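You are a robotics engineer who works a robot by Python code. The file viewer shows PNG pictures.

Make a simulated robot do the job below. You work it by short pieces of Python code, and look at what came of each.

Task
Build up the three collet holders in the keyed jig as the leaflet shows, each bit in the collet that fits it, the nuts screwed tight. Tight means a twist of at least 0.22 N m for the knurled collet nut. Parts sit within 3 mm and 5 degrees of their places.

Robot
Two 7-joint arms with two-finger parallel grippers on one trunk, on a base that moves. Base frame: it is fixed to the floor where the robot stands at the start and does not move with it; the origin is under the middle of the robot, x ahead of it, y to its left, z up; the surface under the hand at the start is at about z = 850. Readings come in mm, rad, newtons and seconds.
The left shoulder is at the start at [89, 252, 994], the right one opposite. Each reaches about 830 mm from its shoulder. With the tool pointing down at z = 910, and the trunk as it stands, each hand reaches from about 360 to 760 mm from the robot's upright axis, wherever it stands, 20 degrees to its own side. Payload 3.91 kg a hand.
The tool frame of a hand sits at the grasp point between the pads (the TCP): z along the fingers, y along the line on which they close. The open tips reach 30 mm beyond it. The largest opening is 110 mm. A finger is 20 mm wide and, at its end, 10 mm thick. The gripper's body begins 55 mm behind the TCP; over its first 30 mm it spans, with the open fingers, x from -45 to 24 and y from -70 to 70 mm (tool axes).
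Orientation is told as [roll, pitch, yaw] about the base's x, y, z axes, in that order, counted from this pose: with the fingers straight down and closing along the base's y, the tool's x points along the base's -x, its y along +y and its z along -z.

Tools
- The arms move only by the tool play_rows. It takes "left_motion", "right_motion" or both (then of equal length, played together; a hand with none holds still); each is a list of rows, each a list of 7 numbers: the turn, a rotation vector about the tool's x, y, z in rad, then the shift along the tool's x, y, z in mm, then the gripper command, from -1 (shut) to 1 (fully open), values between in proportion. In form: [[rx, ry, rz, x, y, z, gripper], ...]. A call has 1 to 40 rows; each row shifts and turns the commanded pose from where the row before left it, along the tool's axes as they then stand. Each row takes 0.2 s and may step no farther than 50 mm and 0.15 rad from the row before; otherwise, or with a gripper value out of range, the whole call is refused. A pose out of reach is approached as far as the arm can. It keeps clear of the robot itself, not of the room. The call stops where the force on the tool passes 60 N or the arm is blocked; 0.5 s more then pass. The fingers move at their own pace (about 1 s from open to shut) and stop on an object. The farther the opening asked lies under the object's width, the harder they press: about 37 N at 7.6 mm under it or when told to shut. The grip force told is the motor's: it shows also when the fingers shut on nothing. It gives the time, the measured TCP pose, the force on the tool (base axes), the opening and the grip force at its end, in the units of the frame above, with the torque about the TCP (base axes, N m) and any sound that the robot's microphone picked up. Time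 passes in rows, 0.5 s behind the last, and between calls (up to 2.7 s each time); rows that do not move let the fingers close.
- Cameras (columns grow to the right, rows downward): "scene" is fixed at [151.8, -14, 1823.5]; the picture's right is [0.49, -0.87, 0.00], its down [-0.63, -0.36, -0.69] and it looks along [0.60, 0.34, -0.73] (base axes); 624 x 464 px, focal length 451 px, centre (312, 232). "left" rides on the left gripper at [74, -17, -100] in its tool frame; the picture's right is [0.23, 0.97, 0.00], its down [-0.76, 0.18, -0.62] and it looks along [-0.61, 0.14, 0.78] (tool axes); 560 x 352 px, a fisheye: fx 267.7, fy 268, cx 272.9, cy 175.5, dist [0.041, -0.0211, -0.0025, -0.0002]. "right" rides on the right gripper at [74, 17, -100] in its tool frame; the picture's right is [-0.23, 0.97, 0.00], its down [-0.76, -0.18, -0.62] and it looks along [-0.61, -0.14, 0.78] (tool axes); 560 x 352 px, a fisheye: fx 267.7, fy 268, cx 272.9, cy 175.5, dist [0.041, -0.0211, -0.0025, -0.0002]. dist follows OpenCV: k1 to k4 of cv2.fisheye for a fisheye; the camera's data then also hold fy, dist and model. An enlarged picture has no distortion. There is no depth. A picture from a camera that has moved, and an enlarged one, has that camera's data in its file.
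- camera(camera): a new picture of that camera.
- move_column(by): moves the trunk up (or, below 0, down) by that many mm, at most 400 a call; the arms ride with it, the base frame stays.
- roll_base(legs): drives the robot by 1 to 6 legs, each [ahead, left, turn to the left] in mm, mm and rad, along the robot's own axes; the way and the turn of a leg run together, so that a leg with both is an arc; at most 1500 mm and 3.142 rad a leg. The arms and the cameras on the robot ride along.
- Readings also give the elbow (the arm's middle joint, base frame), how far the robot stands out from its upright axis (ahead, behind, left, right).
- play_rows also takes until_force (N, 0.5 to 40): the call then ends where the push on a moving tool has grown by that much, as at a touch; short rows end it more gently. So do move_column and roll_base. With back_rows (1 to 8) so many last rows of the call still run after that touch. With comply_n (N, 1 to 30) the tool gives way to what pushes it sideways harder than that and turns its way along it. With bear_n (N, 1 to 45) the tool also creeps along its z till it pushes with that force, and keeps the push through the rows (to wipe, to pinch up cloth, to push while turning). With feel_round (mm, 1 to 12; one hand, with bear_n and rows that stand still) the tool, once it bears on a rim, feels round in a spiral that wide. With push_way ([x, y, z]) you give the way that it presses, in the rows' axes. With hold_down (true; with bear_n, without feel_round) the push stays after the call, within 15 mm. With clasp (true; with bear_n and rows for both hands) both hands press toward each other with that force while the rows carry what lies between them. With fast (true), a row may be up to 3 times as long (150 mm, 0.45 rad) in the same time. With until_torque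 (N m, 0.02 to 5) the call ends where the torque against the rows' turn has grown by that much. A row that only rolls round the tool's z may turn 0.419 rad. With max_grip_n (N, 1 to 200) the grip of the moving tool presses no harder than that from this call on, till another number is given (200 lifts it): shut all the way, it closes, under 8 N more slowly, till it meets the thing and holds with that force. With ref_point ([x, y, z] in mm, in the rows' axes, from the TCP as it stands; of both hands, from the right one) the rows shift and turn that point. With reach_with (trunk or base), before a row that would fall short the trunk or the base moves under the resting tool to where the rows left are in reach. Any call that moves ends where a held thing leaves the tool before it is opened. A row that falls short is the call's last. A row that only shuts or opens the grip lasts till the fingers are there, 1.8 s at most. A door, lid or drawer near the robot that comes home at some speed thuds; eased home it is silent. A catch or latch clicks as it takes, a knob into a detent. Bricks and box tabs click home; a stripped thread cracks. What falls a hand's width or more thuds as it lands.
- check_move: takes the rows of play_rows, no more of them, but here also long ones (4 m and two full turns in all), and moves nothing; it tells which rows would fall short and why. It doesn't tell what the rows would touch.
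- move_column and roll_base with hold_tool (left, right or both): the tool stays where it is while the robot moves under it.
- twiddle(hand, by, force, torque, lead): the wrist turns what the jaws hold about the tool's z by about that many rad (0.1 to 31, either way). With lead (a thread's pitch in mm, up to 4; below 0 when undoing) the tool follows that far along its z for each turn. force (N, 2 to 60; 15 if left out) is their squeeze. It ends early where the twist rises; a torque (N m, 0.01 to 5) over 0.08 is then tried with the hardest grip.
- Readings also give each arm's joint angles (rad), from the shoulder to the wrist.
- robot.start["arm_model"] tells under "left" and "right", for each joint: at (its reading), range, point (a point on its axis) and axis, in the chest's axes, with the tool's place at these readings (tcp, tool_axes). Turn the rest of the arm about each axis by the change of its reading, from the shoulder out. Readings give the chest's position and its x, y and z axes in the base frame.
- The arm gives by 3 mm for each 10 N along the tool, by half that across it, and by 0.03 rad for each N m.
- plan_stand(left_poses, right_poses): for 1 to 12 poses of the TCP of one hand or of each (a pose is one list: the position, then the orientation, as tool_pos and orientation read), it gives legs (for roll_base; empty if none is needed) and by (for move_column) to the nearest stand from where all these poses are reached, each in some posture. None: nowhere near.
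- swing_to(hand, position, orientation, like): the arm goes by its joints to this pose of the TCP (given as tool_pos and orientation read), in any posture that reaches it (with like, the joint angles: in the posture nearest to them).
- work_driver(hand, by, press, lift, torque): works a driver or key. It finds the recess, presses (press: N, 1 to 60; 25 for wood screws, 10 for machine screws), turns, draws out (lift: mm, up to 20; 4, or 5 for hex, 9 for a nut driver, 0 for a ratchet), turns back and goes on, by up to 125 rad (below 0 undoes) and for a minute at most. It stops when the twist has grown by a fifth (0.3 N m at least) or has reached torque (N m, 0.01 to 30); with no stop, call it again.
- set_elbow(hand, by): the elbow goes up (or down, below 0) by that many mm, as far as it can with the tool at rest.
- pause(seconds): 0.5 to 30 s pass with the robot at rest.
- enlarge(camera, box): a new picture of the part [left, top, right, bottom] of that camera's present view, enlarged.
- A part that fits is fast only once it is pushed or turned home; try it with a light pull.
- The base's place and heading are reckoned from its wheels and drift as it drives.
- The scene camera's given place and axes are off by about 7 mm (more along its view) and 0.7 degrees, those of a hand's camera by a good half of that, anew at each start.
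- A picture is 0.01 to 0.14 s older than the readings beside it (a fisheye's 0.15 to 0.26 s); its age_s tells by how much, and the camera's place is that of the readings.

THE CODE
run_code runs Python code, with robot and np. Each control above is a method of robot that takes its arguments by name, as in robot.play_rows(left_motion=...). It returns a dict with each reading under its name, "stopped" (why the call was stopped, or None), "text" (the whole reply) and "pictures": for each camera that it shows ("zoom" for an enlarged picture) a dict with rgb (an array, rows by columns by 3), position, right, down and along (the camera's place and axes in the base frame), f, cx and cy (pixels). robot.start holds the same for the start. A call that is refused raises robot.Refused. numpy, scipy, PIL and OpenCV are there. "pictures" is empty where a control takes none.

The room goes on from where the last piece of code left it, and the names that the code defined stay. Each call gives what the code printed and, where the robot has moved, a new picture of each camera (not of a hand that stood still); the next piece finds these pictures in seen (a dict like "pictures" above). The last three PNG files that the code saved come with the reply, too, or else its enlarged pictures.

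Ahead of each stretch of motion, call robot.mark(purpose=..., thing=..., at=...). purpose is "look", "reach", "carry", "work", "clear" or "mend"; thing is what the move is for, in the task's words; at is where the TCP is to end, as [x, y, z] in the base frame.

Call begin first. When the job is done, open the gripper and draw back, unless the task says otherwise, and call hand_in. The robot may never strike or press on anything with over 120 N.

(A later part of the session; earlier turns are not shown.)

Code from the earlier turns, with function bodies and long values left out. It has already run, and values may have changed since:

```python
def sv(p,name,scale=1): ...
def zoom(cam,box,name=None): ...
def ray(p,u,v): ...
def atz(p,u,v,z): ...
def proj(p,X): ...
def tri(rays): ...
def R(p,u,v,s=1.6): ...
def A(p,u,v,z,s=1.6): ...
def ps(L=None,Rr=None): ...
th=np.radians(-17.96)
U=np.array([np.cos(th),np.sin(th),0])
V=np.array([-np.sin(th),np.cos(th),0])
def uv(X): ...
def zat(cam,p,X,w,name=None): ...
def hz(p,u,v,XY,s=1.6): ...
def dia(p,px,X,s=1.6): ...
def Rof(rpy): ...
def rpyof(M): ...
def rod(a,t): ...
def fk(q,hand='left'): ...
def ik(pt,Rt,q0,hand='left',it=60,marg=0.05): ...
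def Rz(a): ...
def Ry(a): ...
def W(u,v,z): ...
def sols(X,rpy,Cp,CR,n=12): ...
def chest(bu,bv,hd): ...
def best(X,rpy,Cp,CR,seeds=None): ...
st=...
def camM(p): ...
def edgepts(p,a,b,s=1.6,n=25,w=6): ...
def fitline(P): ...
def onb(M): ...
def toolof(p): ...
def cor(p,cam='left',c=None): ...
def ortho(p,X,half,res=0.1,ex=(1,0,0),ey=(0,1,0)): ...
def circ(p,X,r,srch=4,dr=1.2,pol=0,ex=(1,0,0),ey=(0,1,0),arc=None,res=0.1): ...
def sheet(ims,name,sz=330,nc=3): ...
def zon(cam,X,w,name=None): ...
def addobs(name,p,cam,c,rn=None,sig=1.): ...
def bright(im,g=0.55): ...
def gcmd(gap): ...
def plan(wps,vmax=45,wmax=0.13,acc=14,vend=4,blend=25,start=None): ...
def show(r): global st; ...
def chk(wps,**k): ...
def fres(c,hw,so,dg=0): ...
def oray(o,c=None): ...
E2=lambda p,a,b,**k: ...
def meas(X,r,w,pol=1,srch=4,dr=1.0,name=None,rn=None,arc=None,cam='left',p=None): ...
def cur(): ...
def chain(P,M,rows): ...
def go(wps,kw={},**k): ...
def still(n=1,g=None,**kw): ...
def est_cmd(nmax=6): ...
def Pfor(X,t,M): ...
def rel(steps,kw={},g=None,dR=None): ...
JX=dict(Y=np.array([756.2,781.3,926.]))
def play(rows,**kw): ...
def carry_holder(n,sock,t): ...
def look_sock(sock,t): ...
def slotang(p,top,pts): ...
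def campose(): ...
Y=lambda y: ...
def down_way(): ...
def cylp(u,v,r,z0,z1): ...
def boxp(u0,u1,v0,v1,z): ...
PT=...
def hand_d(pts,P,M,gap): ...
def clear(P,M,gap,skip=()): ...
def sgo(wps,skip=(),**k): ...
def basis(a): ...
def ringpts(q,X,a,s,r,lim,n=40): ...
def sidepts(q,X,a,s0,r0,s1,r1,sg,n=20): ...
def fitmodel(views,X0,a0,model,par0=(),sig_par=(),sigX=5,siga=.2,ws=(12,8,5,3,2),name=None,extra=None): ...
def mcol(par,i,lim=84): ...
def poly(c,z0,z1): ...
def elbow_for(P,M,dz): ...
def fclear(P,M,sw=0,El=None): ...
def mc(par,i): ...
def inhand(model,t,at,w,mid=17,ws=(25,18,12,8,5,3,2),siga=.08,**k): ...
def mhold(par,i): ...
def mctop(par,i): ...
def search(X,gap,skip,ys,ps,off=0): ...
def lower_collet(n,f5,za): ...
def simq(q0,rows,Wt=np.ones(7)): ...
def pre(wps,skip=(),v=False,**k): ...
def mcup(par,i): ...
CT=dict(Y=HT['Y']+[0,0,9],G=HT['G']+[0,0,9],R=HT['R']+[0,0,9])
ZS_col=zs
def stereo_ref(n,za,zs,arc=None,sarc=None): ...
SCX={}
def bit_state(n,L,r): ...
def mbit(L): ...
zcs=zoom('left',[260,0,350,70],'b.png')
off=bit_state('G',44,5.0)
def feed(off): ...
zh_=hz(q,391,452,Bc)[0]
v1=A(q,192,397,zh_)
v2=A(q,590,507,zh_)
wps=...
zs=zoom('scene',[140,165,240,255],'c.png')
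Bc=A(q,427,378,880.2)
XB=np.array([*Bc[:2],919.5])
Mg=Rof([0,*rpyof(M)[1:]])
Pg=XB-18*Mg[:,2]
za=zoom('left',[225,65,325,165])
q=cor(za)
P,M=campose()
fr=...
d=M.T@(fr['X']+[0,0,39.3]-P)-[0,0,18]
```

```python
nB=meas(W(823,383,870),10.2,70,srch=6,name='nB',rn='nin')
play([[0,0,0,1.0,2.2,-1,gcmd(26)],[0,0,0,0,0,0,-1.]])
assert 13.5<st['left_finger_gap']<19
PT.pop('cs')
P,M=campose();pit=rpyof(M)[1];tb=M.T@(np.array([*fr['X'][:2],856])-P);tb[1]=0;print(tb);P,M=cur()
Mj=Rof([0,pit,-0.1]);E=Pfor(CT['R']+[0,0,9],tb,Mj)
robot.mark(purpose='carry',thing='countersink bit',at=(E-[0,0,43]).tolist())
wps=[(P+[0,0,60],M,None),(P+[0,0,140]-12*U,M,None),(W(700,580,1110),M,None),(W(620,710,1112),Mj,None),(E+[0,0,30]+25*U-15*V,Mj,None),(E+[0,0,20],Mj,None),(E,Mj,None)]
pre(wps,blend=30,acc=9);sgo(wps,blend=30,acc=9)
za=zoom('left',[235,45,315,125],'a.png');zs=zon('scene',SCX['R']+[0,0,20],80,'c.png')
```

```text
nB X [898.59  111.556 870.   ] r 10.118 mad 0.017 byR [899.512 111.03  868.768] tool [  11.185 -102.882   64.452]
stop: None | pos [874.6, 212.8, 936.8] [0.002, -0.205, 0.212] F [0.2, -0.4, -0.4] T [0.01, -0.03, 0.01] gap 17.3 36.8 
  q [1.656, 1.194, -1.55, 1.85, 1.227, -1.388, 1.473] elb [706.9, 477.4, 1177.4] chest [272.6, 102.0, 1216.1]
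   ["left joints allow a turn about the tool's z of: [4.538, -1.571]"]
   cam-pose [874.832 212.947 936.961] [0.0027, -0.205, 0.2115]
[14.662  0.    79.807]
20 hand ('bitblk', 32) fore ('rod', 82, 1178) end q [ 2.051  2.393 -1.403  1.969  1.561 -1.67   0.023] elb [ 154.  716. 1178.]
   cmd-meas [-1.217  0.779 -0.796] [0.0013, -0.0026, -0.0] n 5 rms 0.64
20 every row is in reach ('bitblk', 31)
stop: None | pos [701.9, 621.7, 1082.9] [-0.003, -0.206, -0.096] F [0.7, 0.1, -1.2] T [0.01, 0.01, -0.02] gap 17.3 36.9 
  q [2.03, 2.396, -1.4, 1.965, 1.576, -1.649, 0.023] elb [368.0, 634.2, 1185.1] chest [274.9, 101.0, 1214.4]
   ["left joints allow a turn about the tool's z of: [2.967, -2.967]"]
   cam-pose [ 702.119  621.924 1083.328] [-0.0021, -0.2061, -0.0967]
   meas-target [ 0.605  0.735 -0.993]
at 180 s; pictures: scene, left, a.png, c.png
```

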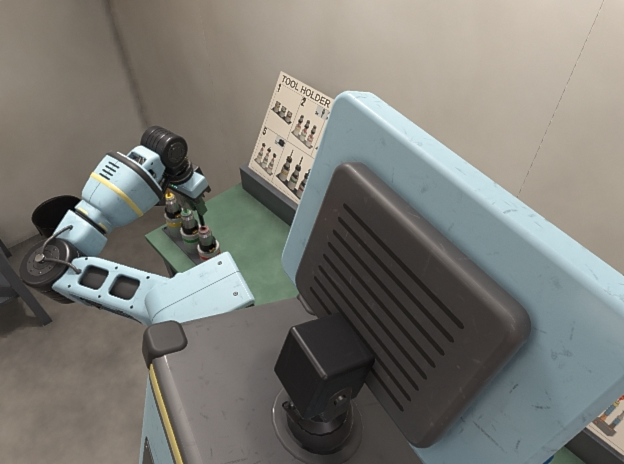

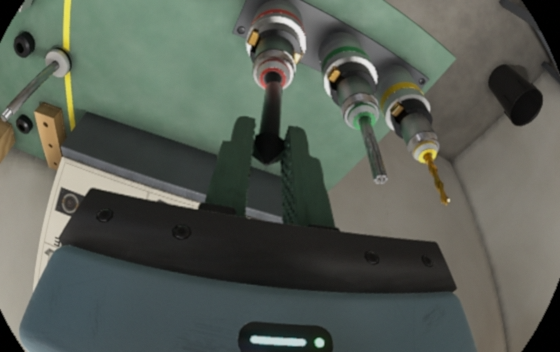

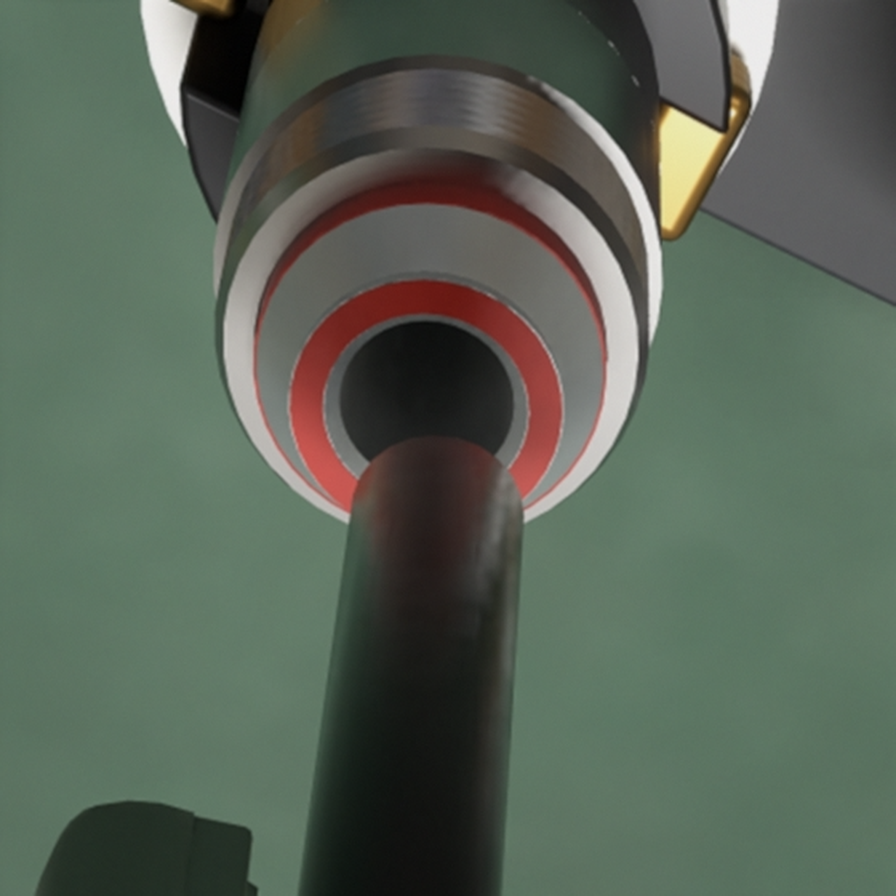

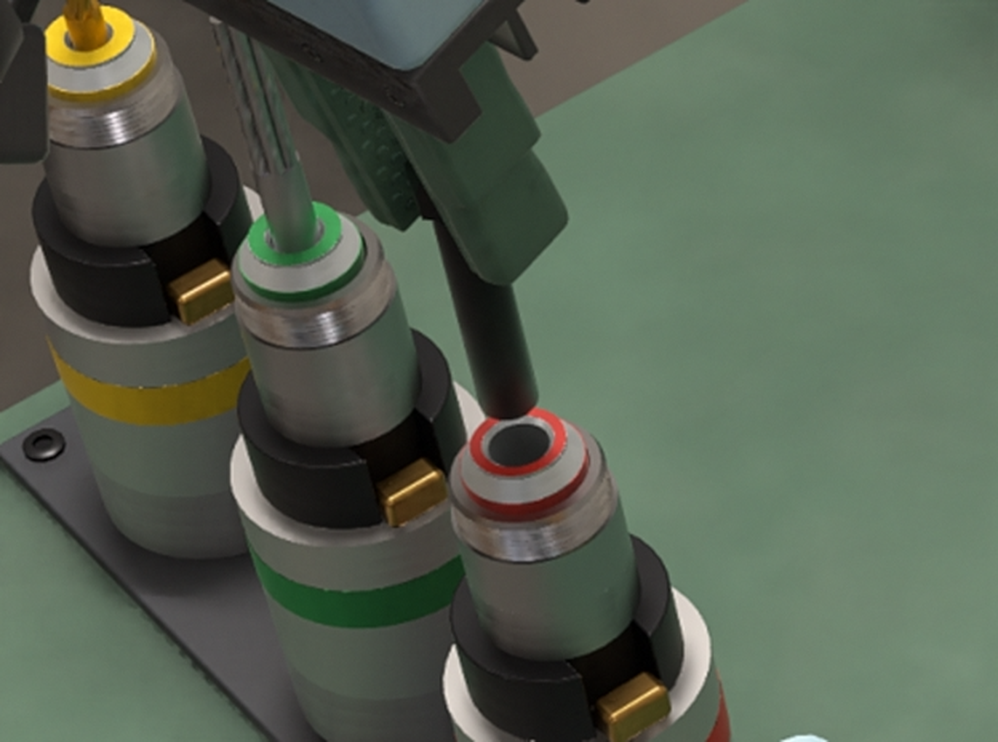

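```python
yw=np.degrees(-0.1)+190
q,s,C,c,c2=stereo_ref('R',za,zs,arc=np.radians([yw-130,yw+130]),sarc=np.radians([232-140,232+140]))
Xb,e=tri([R(q,437,517),R(s,509,398)]);print(Xb,e,C-Xb)
fb_=fitmodel([q,s],Xb,[0,0,1],mbit(32),[6.0],[.03],ws=(6,4,2,2),siga=.02,name='cs');off=C-fb_['X'];print('offset',off)
P,M=campose();BT=[M.T@(fb_['X']-P),M.T@fb_['a']]
assert np.hypot(*fb_['a'][:2])<.02 and np.hypot(*off[:2])<3.5
dz=off[2]+2.5
rel([(off[0]*.5,off[1]*.5,dz*.4),(off[0]*.4,off[1]*.4,dz*.4),(0,0,dz*.2)])
off=bit_state('R',32,6.0)
if np.hypot(*off[:2])<1.8:
    z0=feed(off)
za=zoom('left',[215,50,335,170],'b.png');zs=zon('scene',SCX['R']+[0,0,20],80,'c.png')
```

```text
None X [704.898 620.622 994.2  ] r 9.686 mad 0.021 byR [705.251 620.635 993.573] tool [15.49  -1.111 88.896]
[ 707.296  622.213 1003.609] [np.float64(0.0409410422535601), np.float64(0.040941042253674925)] [ -2.044  -1.578 -10.036]
cs X [ 706.858  622.178 1004.123] axis [0.0013, -0.0082, 1.0] par [6.014] med 0.23 sd [0.231 0.031 0.357 0.009 0.006]
offset [ -1.607  -1.543 -10.55 ]
stop: None | pos [700.0, 620.9, 1073.5] [-0.003, -0.206, -0.096] F [-1.4, 0.4, -1.1] T [0.04, 0.0, -0.01] gap 17.3 37.5 
  q [2.033, 2.409, -1.424, 1.977, 1.567, -1.632, 0.024] elb [366.4, 630.3, 1180.7] chest [275.0, 101.0, 1214.4]
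   ["left joints allow a turn about the tool's z of: [2.967, -2.967]"]
   cam-pose [ 699.946  621.405 1074.033] [-0.0037, -0.2054, -0.0964]
None X [702.761 621.591 994.2  ] r 9.570 mad 0.022 byR [704.32  621.662 991.58 ] tool [12.54   0.551 82.151]
bit X [704.292 621.716 994.87 ] axis [0.0043, -0.005, 1.0] par [6.017] med 0.23 sd [0.178 0.028 0.285 0.007 0.005]
offset [ 0.027 -0.053 -3.29 ] by hand cam only [ 0.049 -0.037 -3.346]
TCP z at mouth 1070.7434102437296
stop: stopped in row 15 (left hand): the force on the tool changed by as much as was asked; the commanded pose now lies on the row's line, as far along as the tool got | pos [699.1, 620.7, 1039.7] [-0.003, -0.208, -0.096] F [-0.2, 0.3, -0.2] T [0.03, 0.0, -0.06] gap 17.3 36.4 
  q [2.059, 2.429, -1.532, 1.993, 1.513, -1.553, 0.019] elb [357.3, 625.8, 1170.3] chest [274.8, 100.9, 1214.2]
   ["left joints allow a turn about the tool's z of: [2.967, -2.967]", "stopped in row 15 (left hand): the force on the tool changed by as much as was asked; the commanded pose now lies on the row's line, as far along as the tool got"]
   cam-pose [ 698.733  619.637 1040.335] [-0.003, -0.2074, -0.0967]
depth 30.408072951777285
at 184 s; pictures: scene, left, a.png, b.png, c.png
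```

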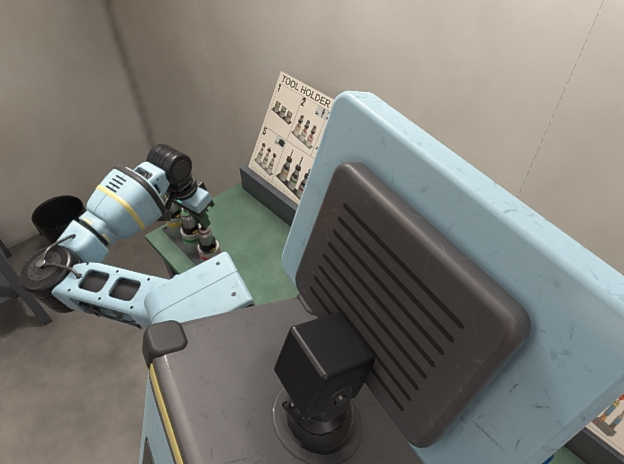

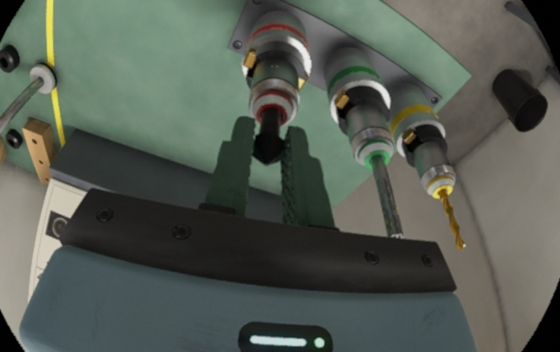

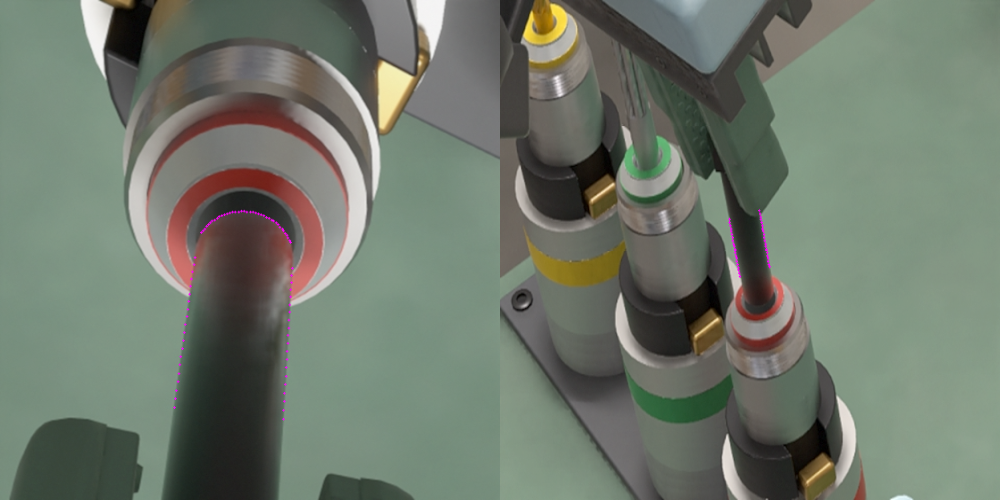

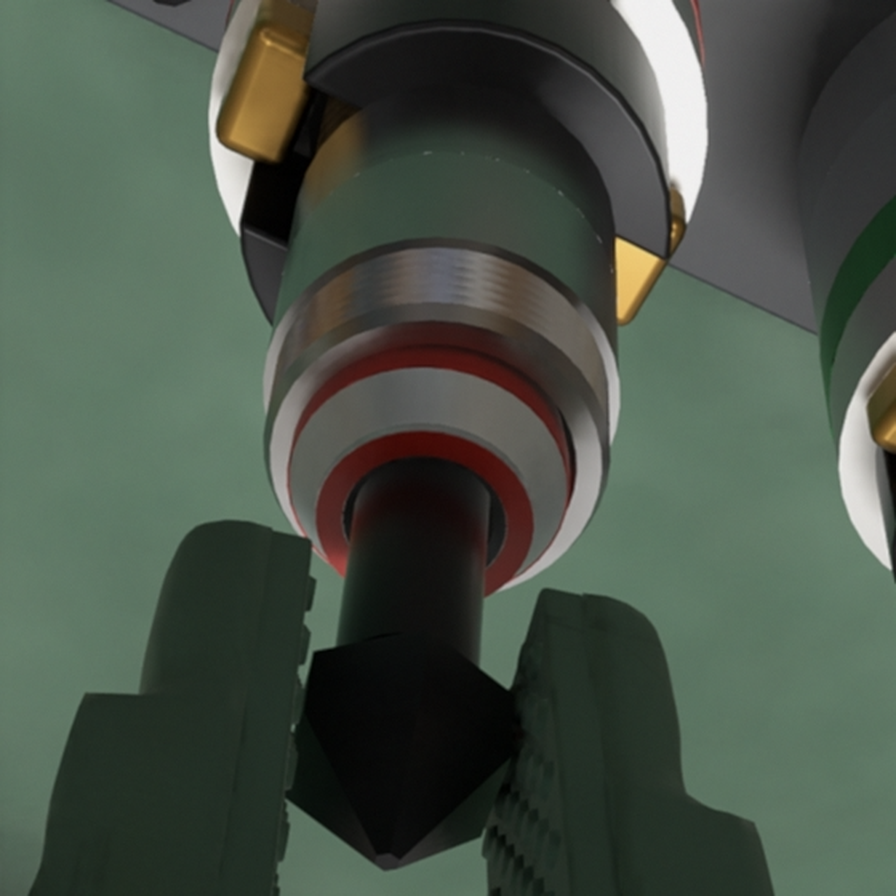

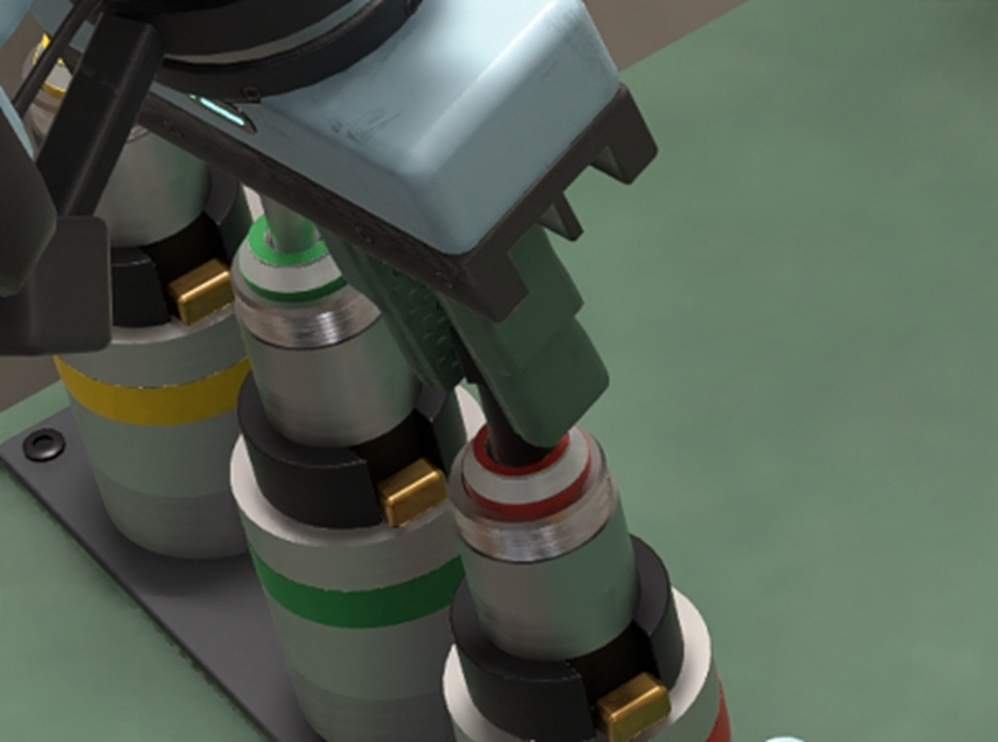

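```python
P,M=cur()
robot.mark(purpose='clear',thing='countersink bit',at=(P+[0,0,60]).tolist())
still(1,gcmd(40))
PT['bR']=cylp(*uv(CT['R'])[:2],9,990,1037)
NB=np.array([899.3,111.0,870]);print(uv(NB))
for o in search(NB-[0,0,13],62,['nB'],range(40,111,10),(0,),30)[:4]: print(o)
Mg=Rof([0,0,th+np.radians(85)]);Pg=NB+[0,0,17]
robot.mark(purpose='reach',thing='collet nut',at=Pg.tolist())
wps=[(P+[0,0,55],M,None),(W(620,690,1095),Rof([0,-.1,.3]),gcmd(62)),(W(760,460,1050),Mg,None),(Pg+[0,0,115],Mg,None),(Pg+[0,0,45],Mg,None)]
pre(wps,blend=30,skip=['bR','nB']);sgo(wps,blend=30,skip=['bR','nB'])
g=meas(NB,10.2,90,srch=6);sheet([g,g['p']],'a.png',sz=500);zs=zoom('scene',[140,165,240,255],'c.png')
```

```text
stop: None | pos [699.1, 620.5, 1039.7] [-0.002, -0.208, -0.096] F [-0.3, -0.3, -0.8] T [0.01, 0.01, 0.0] gap 40.0 0.2 
  q [2.059, 2.431, -1.532, 1.995, 1.511, -1.553, 0.019] elb [356.0, 630.6, 1171.7] chest [274.9, 100.9, 1214.3]
   ["left joints allow a turn about the tool's z of: [2.967, -2.967]"]
   cam-pose [ 698.696  619.495 1040.351] [-0.0023, -0.2075, -0.0969]
[821.252 382.893 870.   ]
(41, 'rack', 110, 0, ('rod', 58))
(41, 'rack', 100, 0, ('rod', 58))
(39, 'rack', 90, 0, ('rod', 58))
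(28, 'rack', 80, 0, ('rod', 58))
20 hand ('HR', 25) fore ('rod', 87, 1159) end q [ 1.677  0.86  -1.506  1.441  1.446 -1.459  2.314] elb [ 595.  589. 1159.]
   cmd-meas [ 0.018  0.071 -0.008] [-0.0004, 0.0001, 0.0] n 2 rms 0.05
20 every row is in reach ('HR', 25)
stop: None | pos [898.9, 111.5, 930.4] [0.002, 0.0, 1.167] F [-0.6, 0.4, 0.1] T [0.01, -0.03, 0.02] gap 61.1 0.0 
  q [1.679, 0.866, -1.506, 1.449, 1.445, -1.457, 2.316] elb [747.3, 375.9, 1158.0] chest [274.2, 100.1, 1214.3]
   ["left joints allow a turn about the tool's z of: [5.236, -0.698]"]
   cam-pose [899.505 112.174 930.181] [0.0009, 0.0009, 1.1676]
   meas-target [ 0.205  1.174 -1.819]
None X [901.893 110.145 870.   ] r 10.178 mad 0.015 byR [901.933 110.304 869.64 ] tool [ 1.516 -2.662 60.325]
at 189 s; pictures: scene, left, a.png, c.png
```

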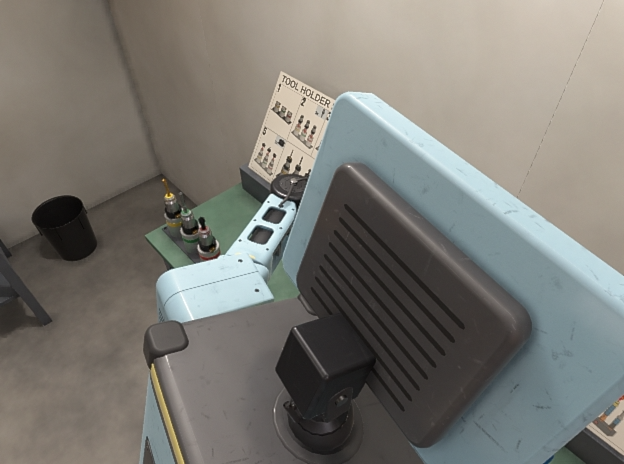

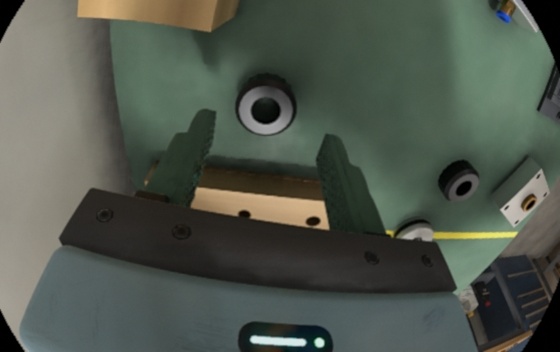

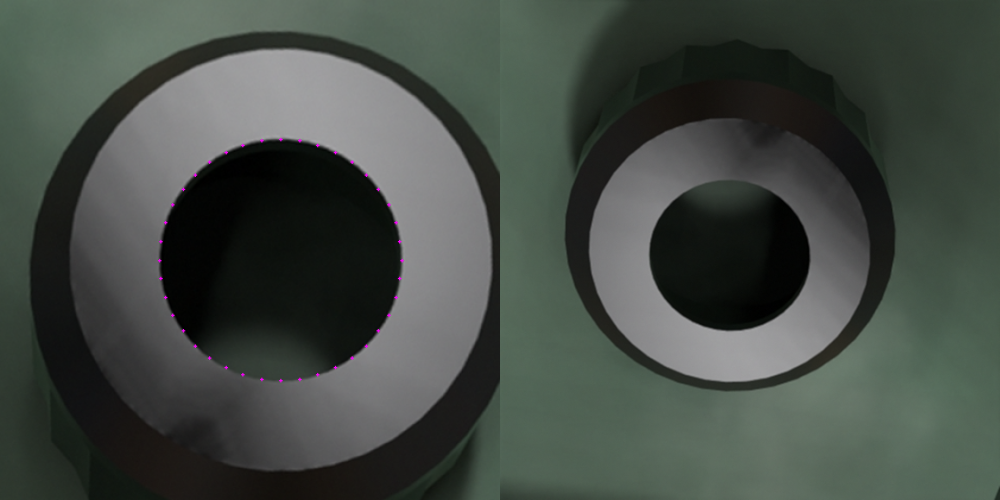

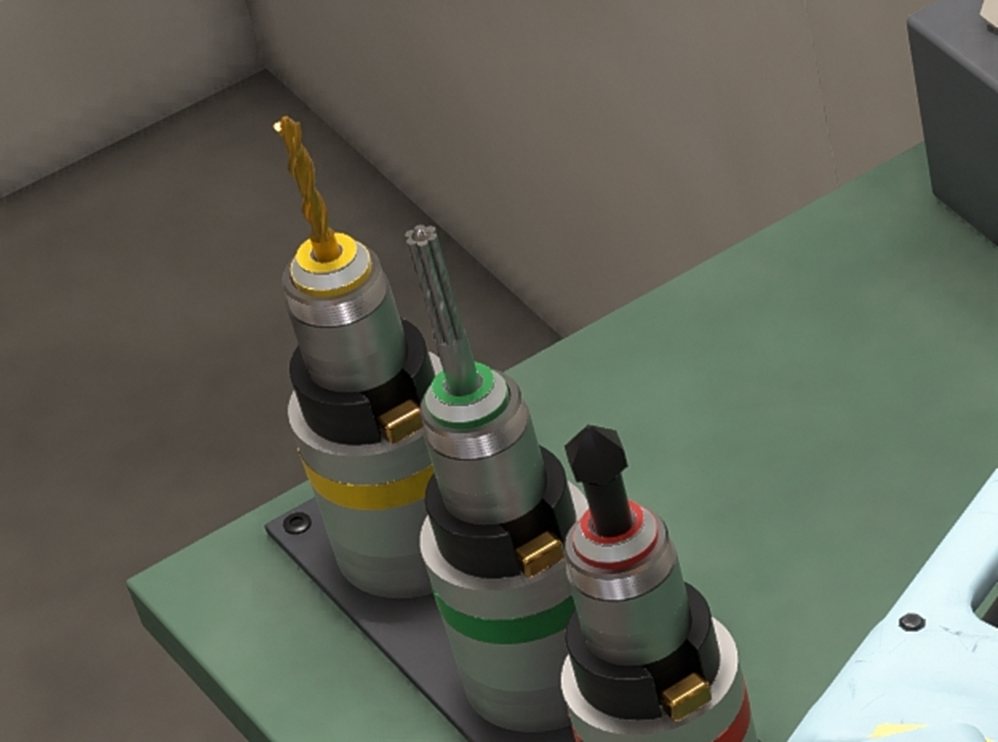

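```python
ZS_bits=zs
print('cs top',hz(zs,596,428,SCX['R']))
def mnut0(p,i): return [('r',0,10.2,175),('r',0,p[0],175),('r',-p[1],p[2],175),('r',-p[3],p[2]+.2,50)]
fn=fitmodel([cor(g['p'])],g['Xr'],[0,0,1],mnut0,[17.8,3.3,21.3,20],[1,2,1,3],ws=(14,10,6,4,2),siga=.002,name='nut');NP=fn['par'].copy();sv(fn['vis'],'b.png',1.3)
def mnut(p,i): return [('r',0,10.2,175),('r',0,NP[0],175)]
def pick_nut(g,skip):
    X=g['Xr'];P,M=campose();Pg=X-17*M[:,2];print(clear(Pg,M,st['left_finger_gap'],skip))
    go([(Pg+[0,0,22],None,None),(Pg+[0,0,1],None,None)],start=campose(),vmax=16,blend=10)
    g=meas(X,10.2,110,srch=6);d=g['t']-[0,0,17];print(d)
    assert g['mad']<.08 and np.abs(d).max()<5
    play([[0,0,0,*map(float,d),gcmd(52)],[0,0,0,0,0,0,-1.]],max_grip_n=200)
    f=inhand(mnut,np.array([0,0,17.]),np.array([0,0,-1.]),110,mid=0,ws=(25,18,12,8,5,3,2),siga=.01);sv(f['vis'],'a.png',1.3);return f
f5=pick_nut(g,['nB'])
```

```text
cs top (np.float64(1033.4), np.float64(2.4))
nut X [902.009 110.591 869.   ] axis [-0.0002, -0.0001, 1.0] par [17.877  3.52  21.304 16.795] med 0.12 sd [0.04  0.148 0.333 0.002 0.002]
[('rack', 33), ('wall', 46)]
stop: None | pos [901.8, 110.3, 889.8] [0.002, 0.0, 1.167] F [-1.5, -0.8, 0.0] T [0.03, 0.01, 0.02] gap 61.1 0.0 
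  q [1.609, 0.831, -1.513, 1.384, 1.41, -1.386, 2.292] elb [747.6, 368.1, 1142.1] chest [274.1, 100.2, 1214.3]
   ["left joints allow a turn about the tool's z of: [5.236, -0.698]"]
   cam-pose [901.93  110.215 889.189] [0.0016, 0.0003, 1.1681]
   meas-target [-0.012 -0.119  1.549]
None X [900.65  109.876 869.64 ] r 10.250 mad 0.017 byR [900.578 109.507 870.243] tool [ 1.141  1.099 18.337]
[1.141 1.099 1.337]
stop: None | pos [901.4, 110.5, 889.9] [-0.001, -0.004, 1.17] F [2.2, 1.5, 1.7] T [0.03, 0.0, -0.05] gap 41.5 37.1 
  q [1.607, 0.831, -1.515, 1.391, 1.403, -1.384, 2.302] elb [745.3, 371.7, 1138.3] chest [274.2, 100.3, 1214.3]
   ["left joints allow a turn about the tool's z of: [5.236, -0.698]"]
   cam-pose [901.185 110.151 889.386] [-0.002, -0.0028, 1.1707]
inhand X [901.026 109.331 870.813] axis [-0.0007, -0.0022, 1.0] par [] med 0.22 sd [0.045 0.134 0.229 0.005 0.005]
   in tool [ 0.443 -0.18  18.059] [0.0006, -0.0032, -1.0]
at 192 s; pictures: scene, left, b.png, a.png
```

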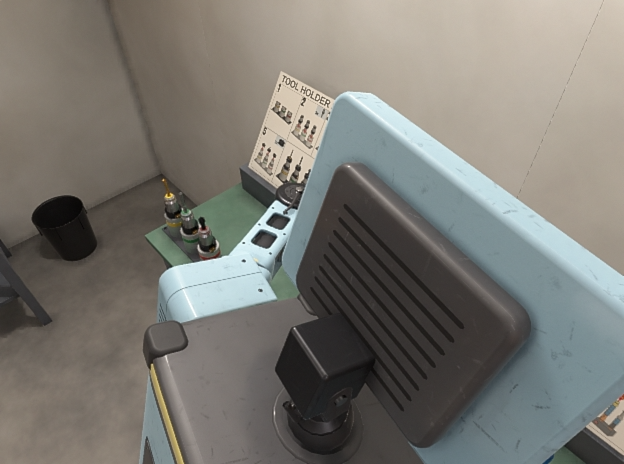

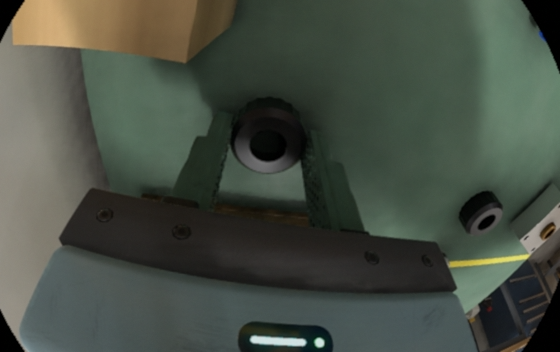

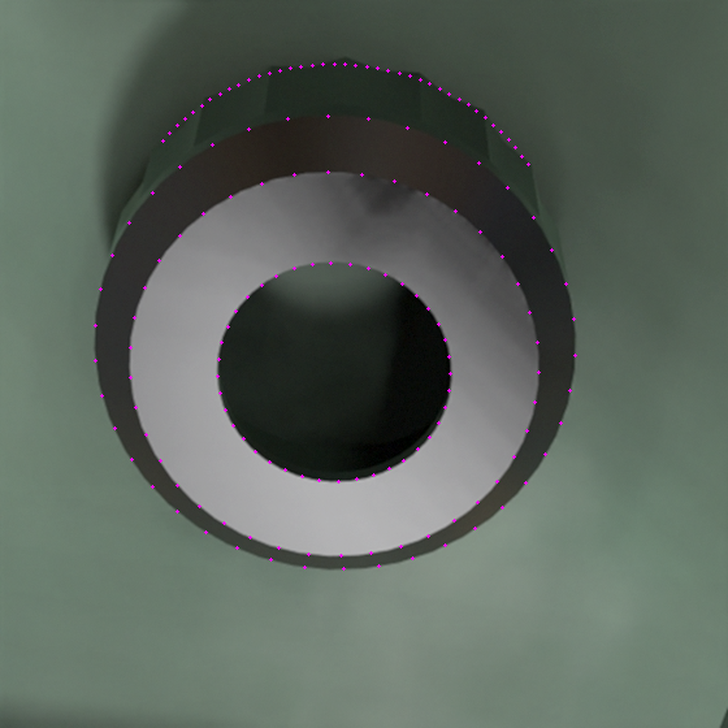

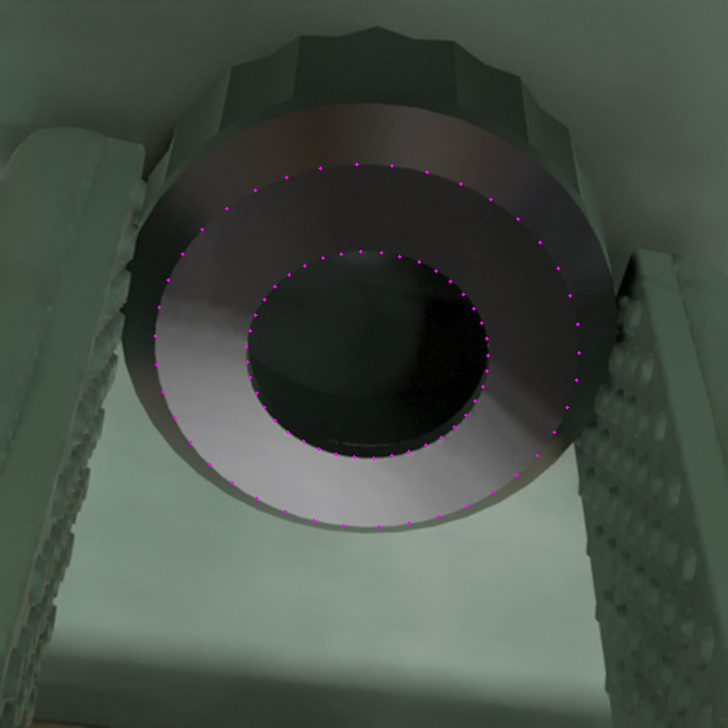

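```python
PT.pop('nB');tt=f5['t'];P,M=cur();Mj=Rof([0,0,2.3]);E=Pfor(np.array([755.8,781.0,1068]),tt,Mj)
robot.mark(purpose='carry',thing='collet nut',at=[755.8,781,1022])
wps=[(P+[0,0,120],M,None),(W(730,520,1085),Rof([0,0,1.4]),None),(W(620,850,1120),Rof([0,0,2.1]),None),(E+[0,0,36]+40*U,Mj,None),(E+[0,0,32],Mj,None),(E,Mj,None)]
pre(wps,blend=25,skip=['bY']);sgo(wps,blend=25,skip=['bY'])
za=zoom('left',[215,20,335,140],'a.png');zs=zon('scene',SCX['Y']+[0,0,30],80,'c.png')
```

```text
24 hand ('rack', 40) fore ('rod', 66, 1144) end q [ 1.959  2.011 -1.338  1.052  1.398 -1.808  1.878] elb [ 275.  752. 1207.]
   cmd-meas [-0.782 -1.058 -1.485] [-0.0008, 0.0026, 0.0003] n 5 rms 0.58
24 every row is in reach ('rack', 38)
stop: None | pos [758.9, 784.5, 1085.7] [0.002, 0.0, 2.3] F [-0.8, -0.2, -1.1] T [0.0, -0.01, 0.02] gap 41.5 36.7 
  q [1.836, 2.004, -1.323, 1.018, 1.484, -1.756, 1.868] elb [497.8, 629.5, 1224.8] chest [273.7, 101.6, 1215.3]
   ["left joints allow a turn about the tool's z of: [4.887, -1.047]"]
   cam-pose [ 758.154  784.122 1085.243] [0.0025, -0.0002, 2.3001]
   meas-target [ 2.783  2.912 -0.817]
at 197 s; pictures: scene, left, a.png, c.png
```

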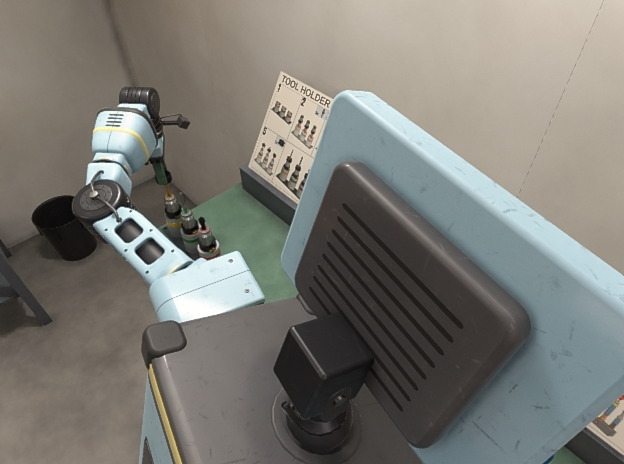

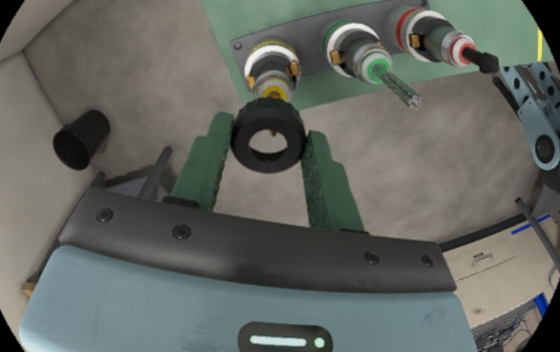

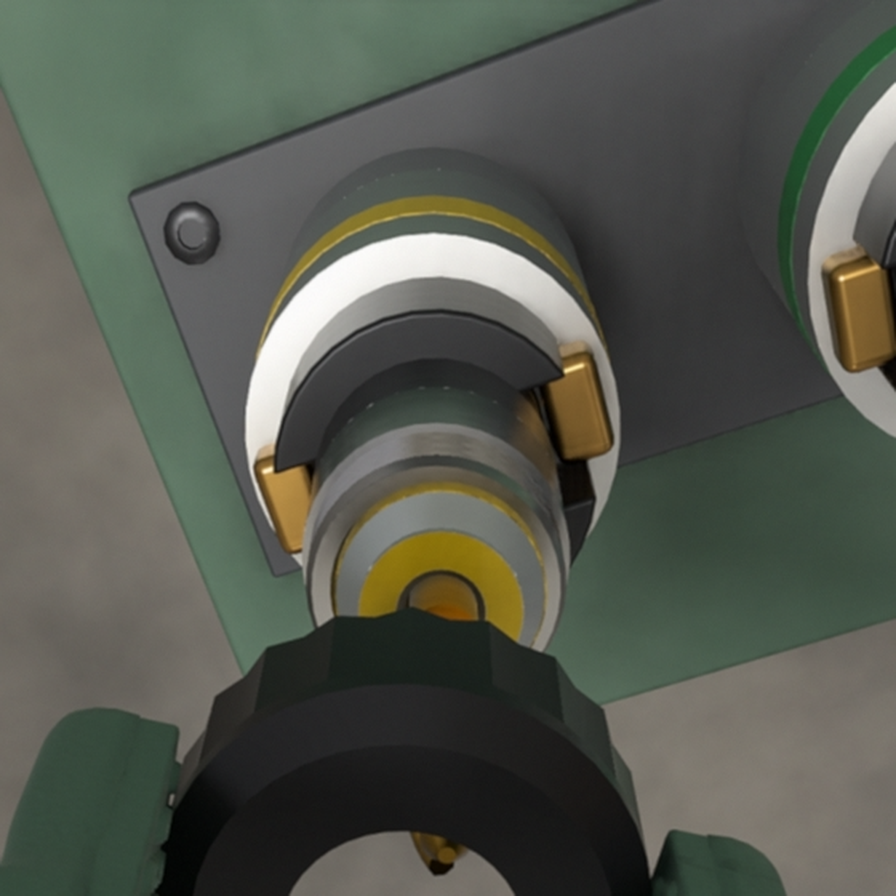

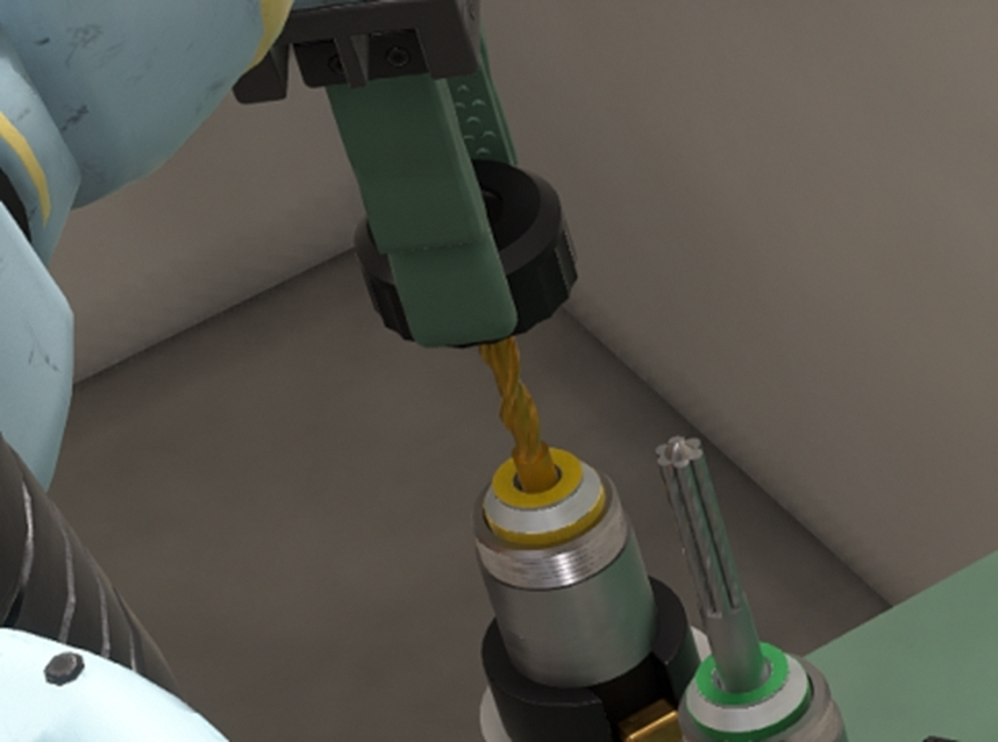

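```python
SN={}
for n in 'YGR':
    f=fitmodel([ZS_col],SCX[n]-[0,0,9],[0,0,1],lambda p,i:[('s',-36,17.3,-13,17.3,1),('s',-36,17.3,-13,17.3,-1),('r',-59.2,28.1,(-100,-40)),('r',-11,17.3,60)],ws=(5,3,2,2),siga=.004,name='nose',extra=lambda X,a,p:[(X[2]-985)/.1]);SN[n]=f
def nut_state(n,tt):
    P,M=campose();yw=np.degrees(rpyof(M)[2])+190;N=P+M@(tt+[0,0,15])
    c=meas(JX[n],28.05,120,pol=-1,arc=np.radians([yw-100,yw+100]),srch=6);C=(c['X']+c['Xr'])/2+[0,0,59.2]
    zs=zon('scene',SCX[n]+[0,0,15],80);s=dict(zs);s['position']=zs['position']+C-SN[n]['X']
    f=fitmodel([s],P+M@tt,[0,0,1],lambda p,i:[('s',-17,21.3,-4,21.3,1),('s',-17,21.3,-4,21.3,-1),('r',-3.5,21.3,(95,125)),('r',-3.5,21.3,(-125,-95)),('r',-18.5,21.3,(45,85)),('r',-18.5,21.3,(-85,-45))],ws=(8,5,3,2),siga=.002,sigX=2,name='nut/scene')
    v=N-s['position'];lat=np.cross([0,0,1],v);lat/=np.linalg.norm(lat)
    off=C-N;print('offset hand cam',off,' lateral: hand %.2f scene %.2f'%(off@lat,(C-f['X'])@lat),lat)
    sheet([c,f],'a.png',sz=500);return off+lat*0.6*((C-f['X'])@lat-off@lat)
off=nut_state('Y',tt);print(off)
P,M=campose();dz=off[2]+5+5
go([(P+[off[0],off[1],-15],None,None),(P+[off[0],off[1],dz],None,None)],start=campose(),vmax=16,acc=8,blend=6)
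off=nut_state('Y',tt);print(off)
sheet([SN[n] for n in 'YGR'],'b.png',sz=400)
```

```text
nose X [765.287 782.425 984.999] axis [-0.0004, 0.0016, 1.0] par [] med 0.26 sd [0.136 0.162 0.1   0.003 0.004]
nose X [739.662 700.866 984.999] axis [-0.0006, 0.0005, 1.0] par [] med 0.29 sd [0.146 0.156 0.1   0.003 0.004]
nose X [714.058 620.67  984.997] axis [-0.0013, -0.0002, 1.0] par [] med 0.31 sd [0.144 0.147 0.1   0.003 0.004]
None X [755.606 781.826 926.   ] r 27.962 mad 0.020 byR [755.405 781.967 925.171] tool [  0.063   2.208 159.621]
nut/scene X [ 755.143  781.326 1066.38 ] axis [0.0001, -0.0003, 1.0] par [] med 0.44 sd [0.761 1.014 0.991 0.002 0.002]
offset hand cam [ -2.249  -1.585 -66.94 ]  lateral: hand 0.81 scene 0.06 [-0.792  0.611  0.   ]
[ -1.892  -1.86  -66.94 ]
stop: None | pos [755.2, 781.4, 1028.3] [0.002, 0.0, 2.3] F [0.5, -0.7, -0.9] T [-0.05, -0.01, 0.02] gap 41.5 36.9 
  q [1.911, 2.039, -1.539, 1.075, 1.538, -1.614, 1.895] elb [486.1, 634.1, 1206.6] chest [273.8, 101.6, 1215.3]
   ["left joints allow a turn about the tool's z of: [4.887, -1.047]"]
   cam-pose [ 755.47   781.043 1028.401] [0.0021, 0.0002, 2.2989]
   meas-target [-0.046 -0.841  0.556]
None X [756.885 781.093 926.   ] r 27.902 mad 0.019 byR [756.565 781.344 924.904] tool [  0.009  -1.275 103.596]
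nut/scene X [ 753.807  778.026 1009.452] axis [-0.0, -0.0002, 1.0] par [] med 0.42 sd [0.742 0.986 1.024 0.002 0.002]
offset hand cam [  0.599   0.801 -10.791]  lateral: hand 0.01 scene -0.36 [-0.792  0.61   0.   ]
[  0.779   0.663 -10.791]
at 199 s; pictures: scene, left, a.png, b.png
```

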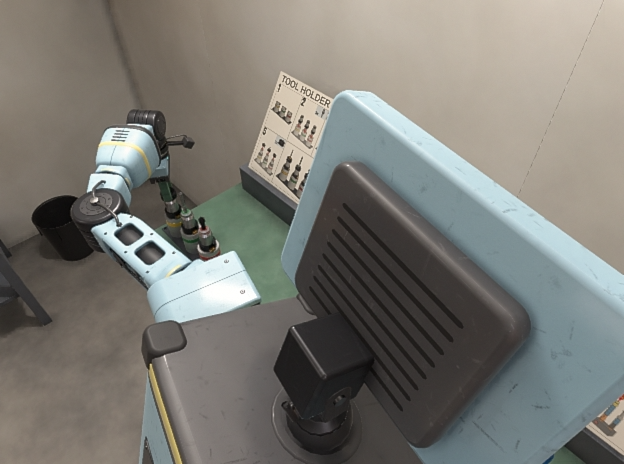

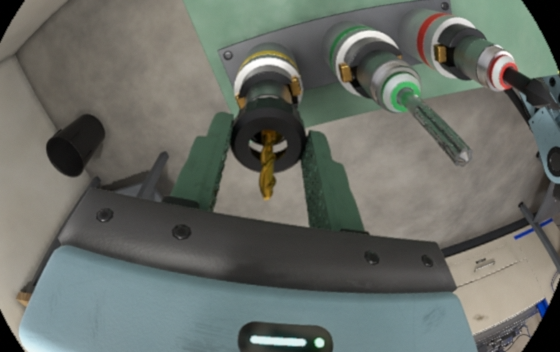

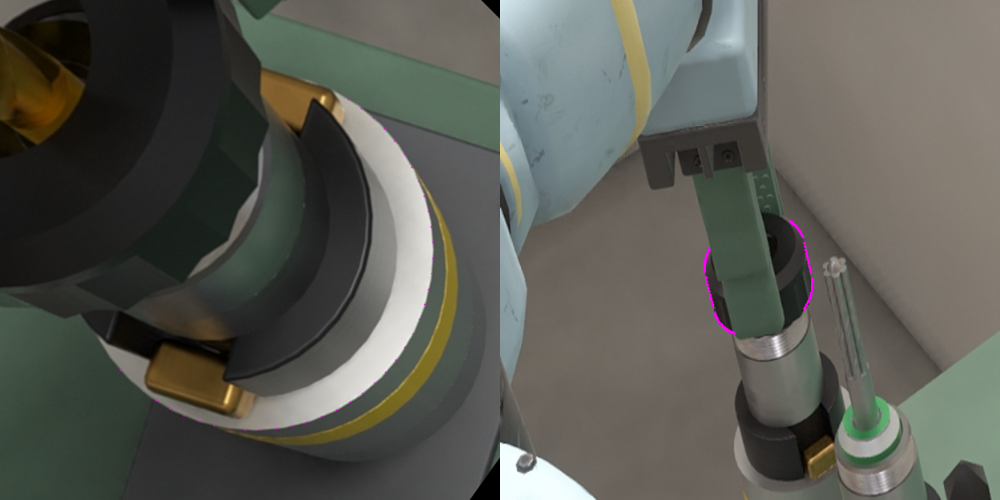

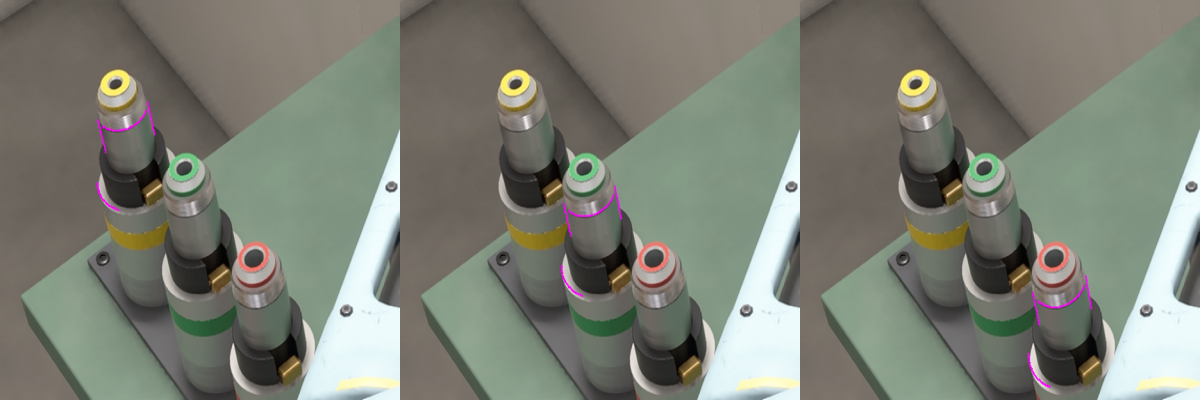

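```python
zr0=cur()[0][2]+off[2]+4.5;print('TCP z with nut bottom at rim',zr0)
rel([(0.9,0.8,-1.5),(0,0,-2),(0,0,-2)]+[(0,0,-1.5)]*7,kw=dict(until_force=5))
off=nut_state('Y',tt);print(off)
za=zoom('left',[205,70,335,200],'b.png')
```

```text
TCP z with nut bottom at rim 1022.1103671443414
stop: stopped in row 7 (left hand): the force on the tool changed by as much as was asked; the commanded pose now lies on the row's line, as far along as the tool got | pos [756.8, 780.7, 1019.7] [0.002, -0.002, 2.3] F [-0.6, 0.6, 0.1] T [0.04, 0.04, 0.01] gap 41.5 36.3 
  q [1.918, 2.037, -1.569, 1.072, 1.543, -1.592, 1.894] elb [485.3, 632.9, 1205.3] chest [273.7, 101.5, 1215.3]
   ["left joints allow a turn about the tool's z of: [4.887, -1.047]", "stopped in row 7 (left hand): the force on the tool changed by as much as was asked; the commanded pose now lies on the row's line, as far along as the tool got"]
   cam-pose [ 756.106  780.472 1020.395] [0.0015, -0.0015, 2.299]
None X [755.594 780.822 926.   ] r 28.140 mad 0.018 byR [755.791 780.669 926.641] tool [ 0.025 -0.667 94.448]
nut/scene X [ 752.797  777.407 1002.333] axis [0.0, -0.0002, 1.0] par [] med 0.35 sd [0.725 0.963 1.015 0.002 0.002]
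offset hand cam [-0.101  0.713 -2.509]  lateral: hand 0.51 scene -0.25 [-0.792  0.611  0.   ]
[ 0.265  0.431 -2.509]
at 201 s; pictures: scene, left, a.png, b.png
```

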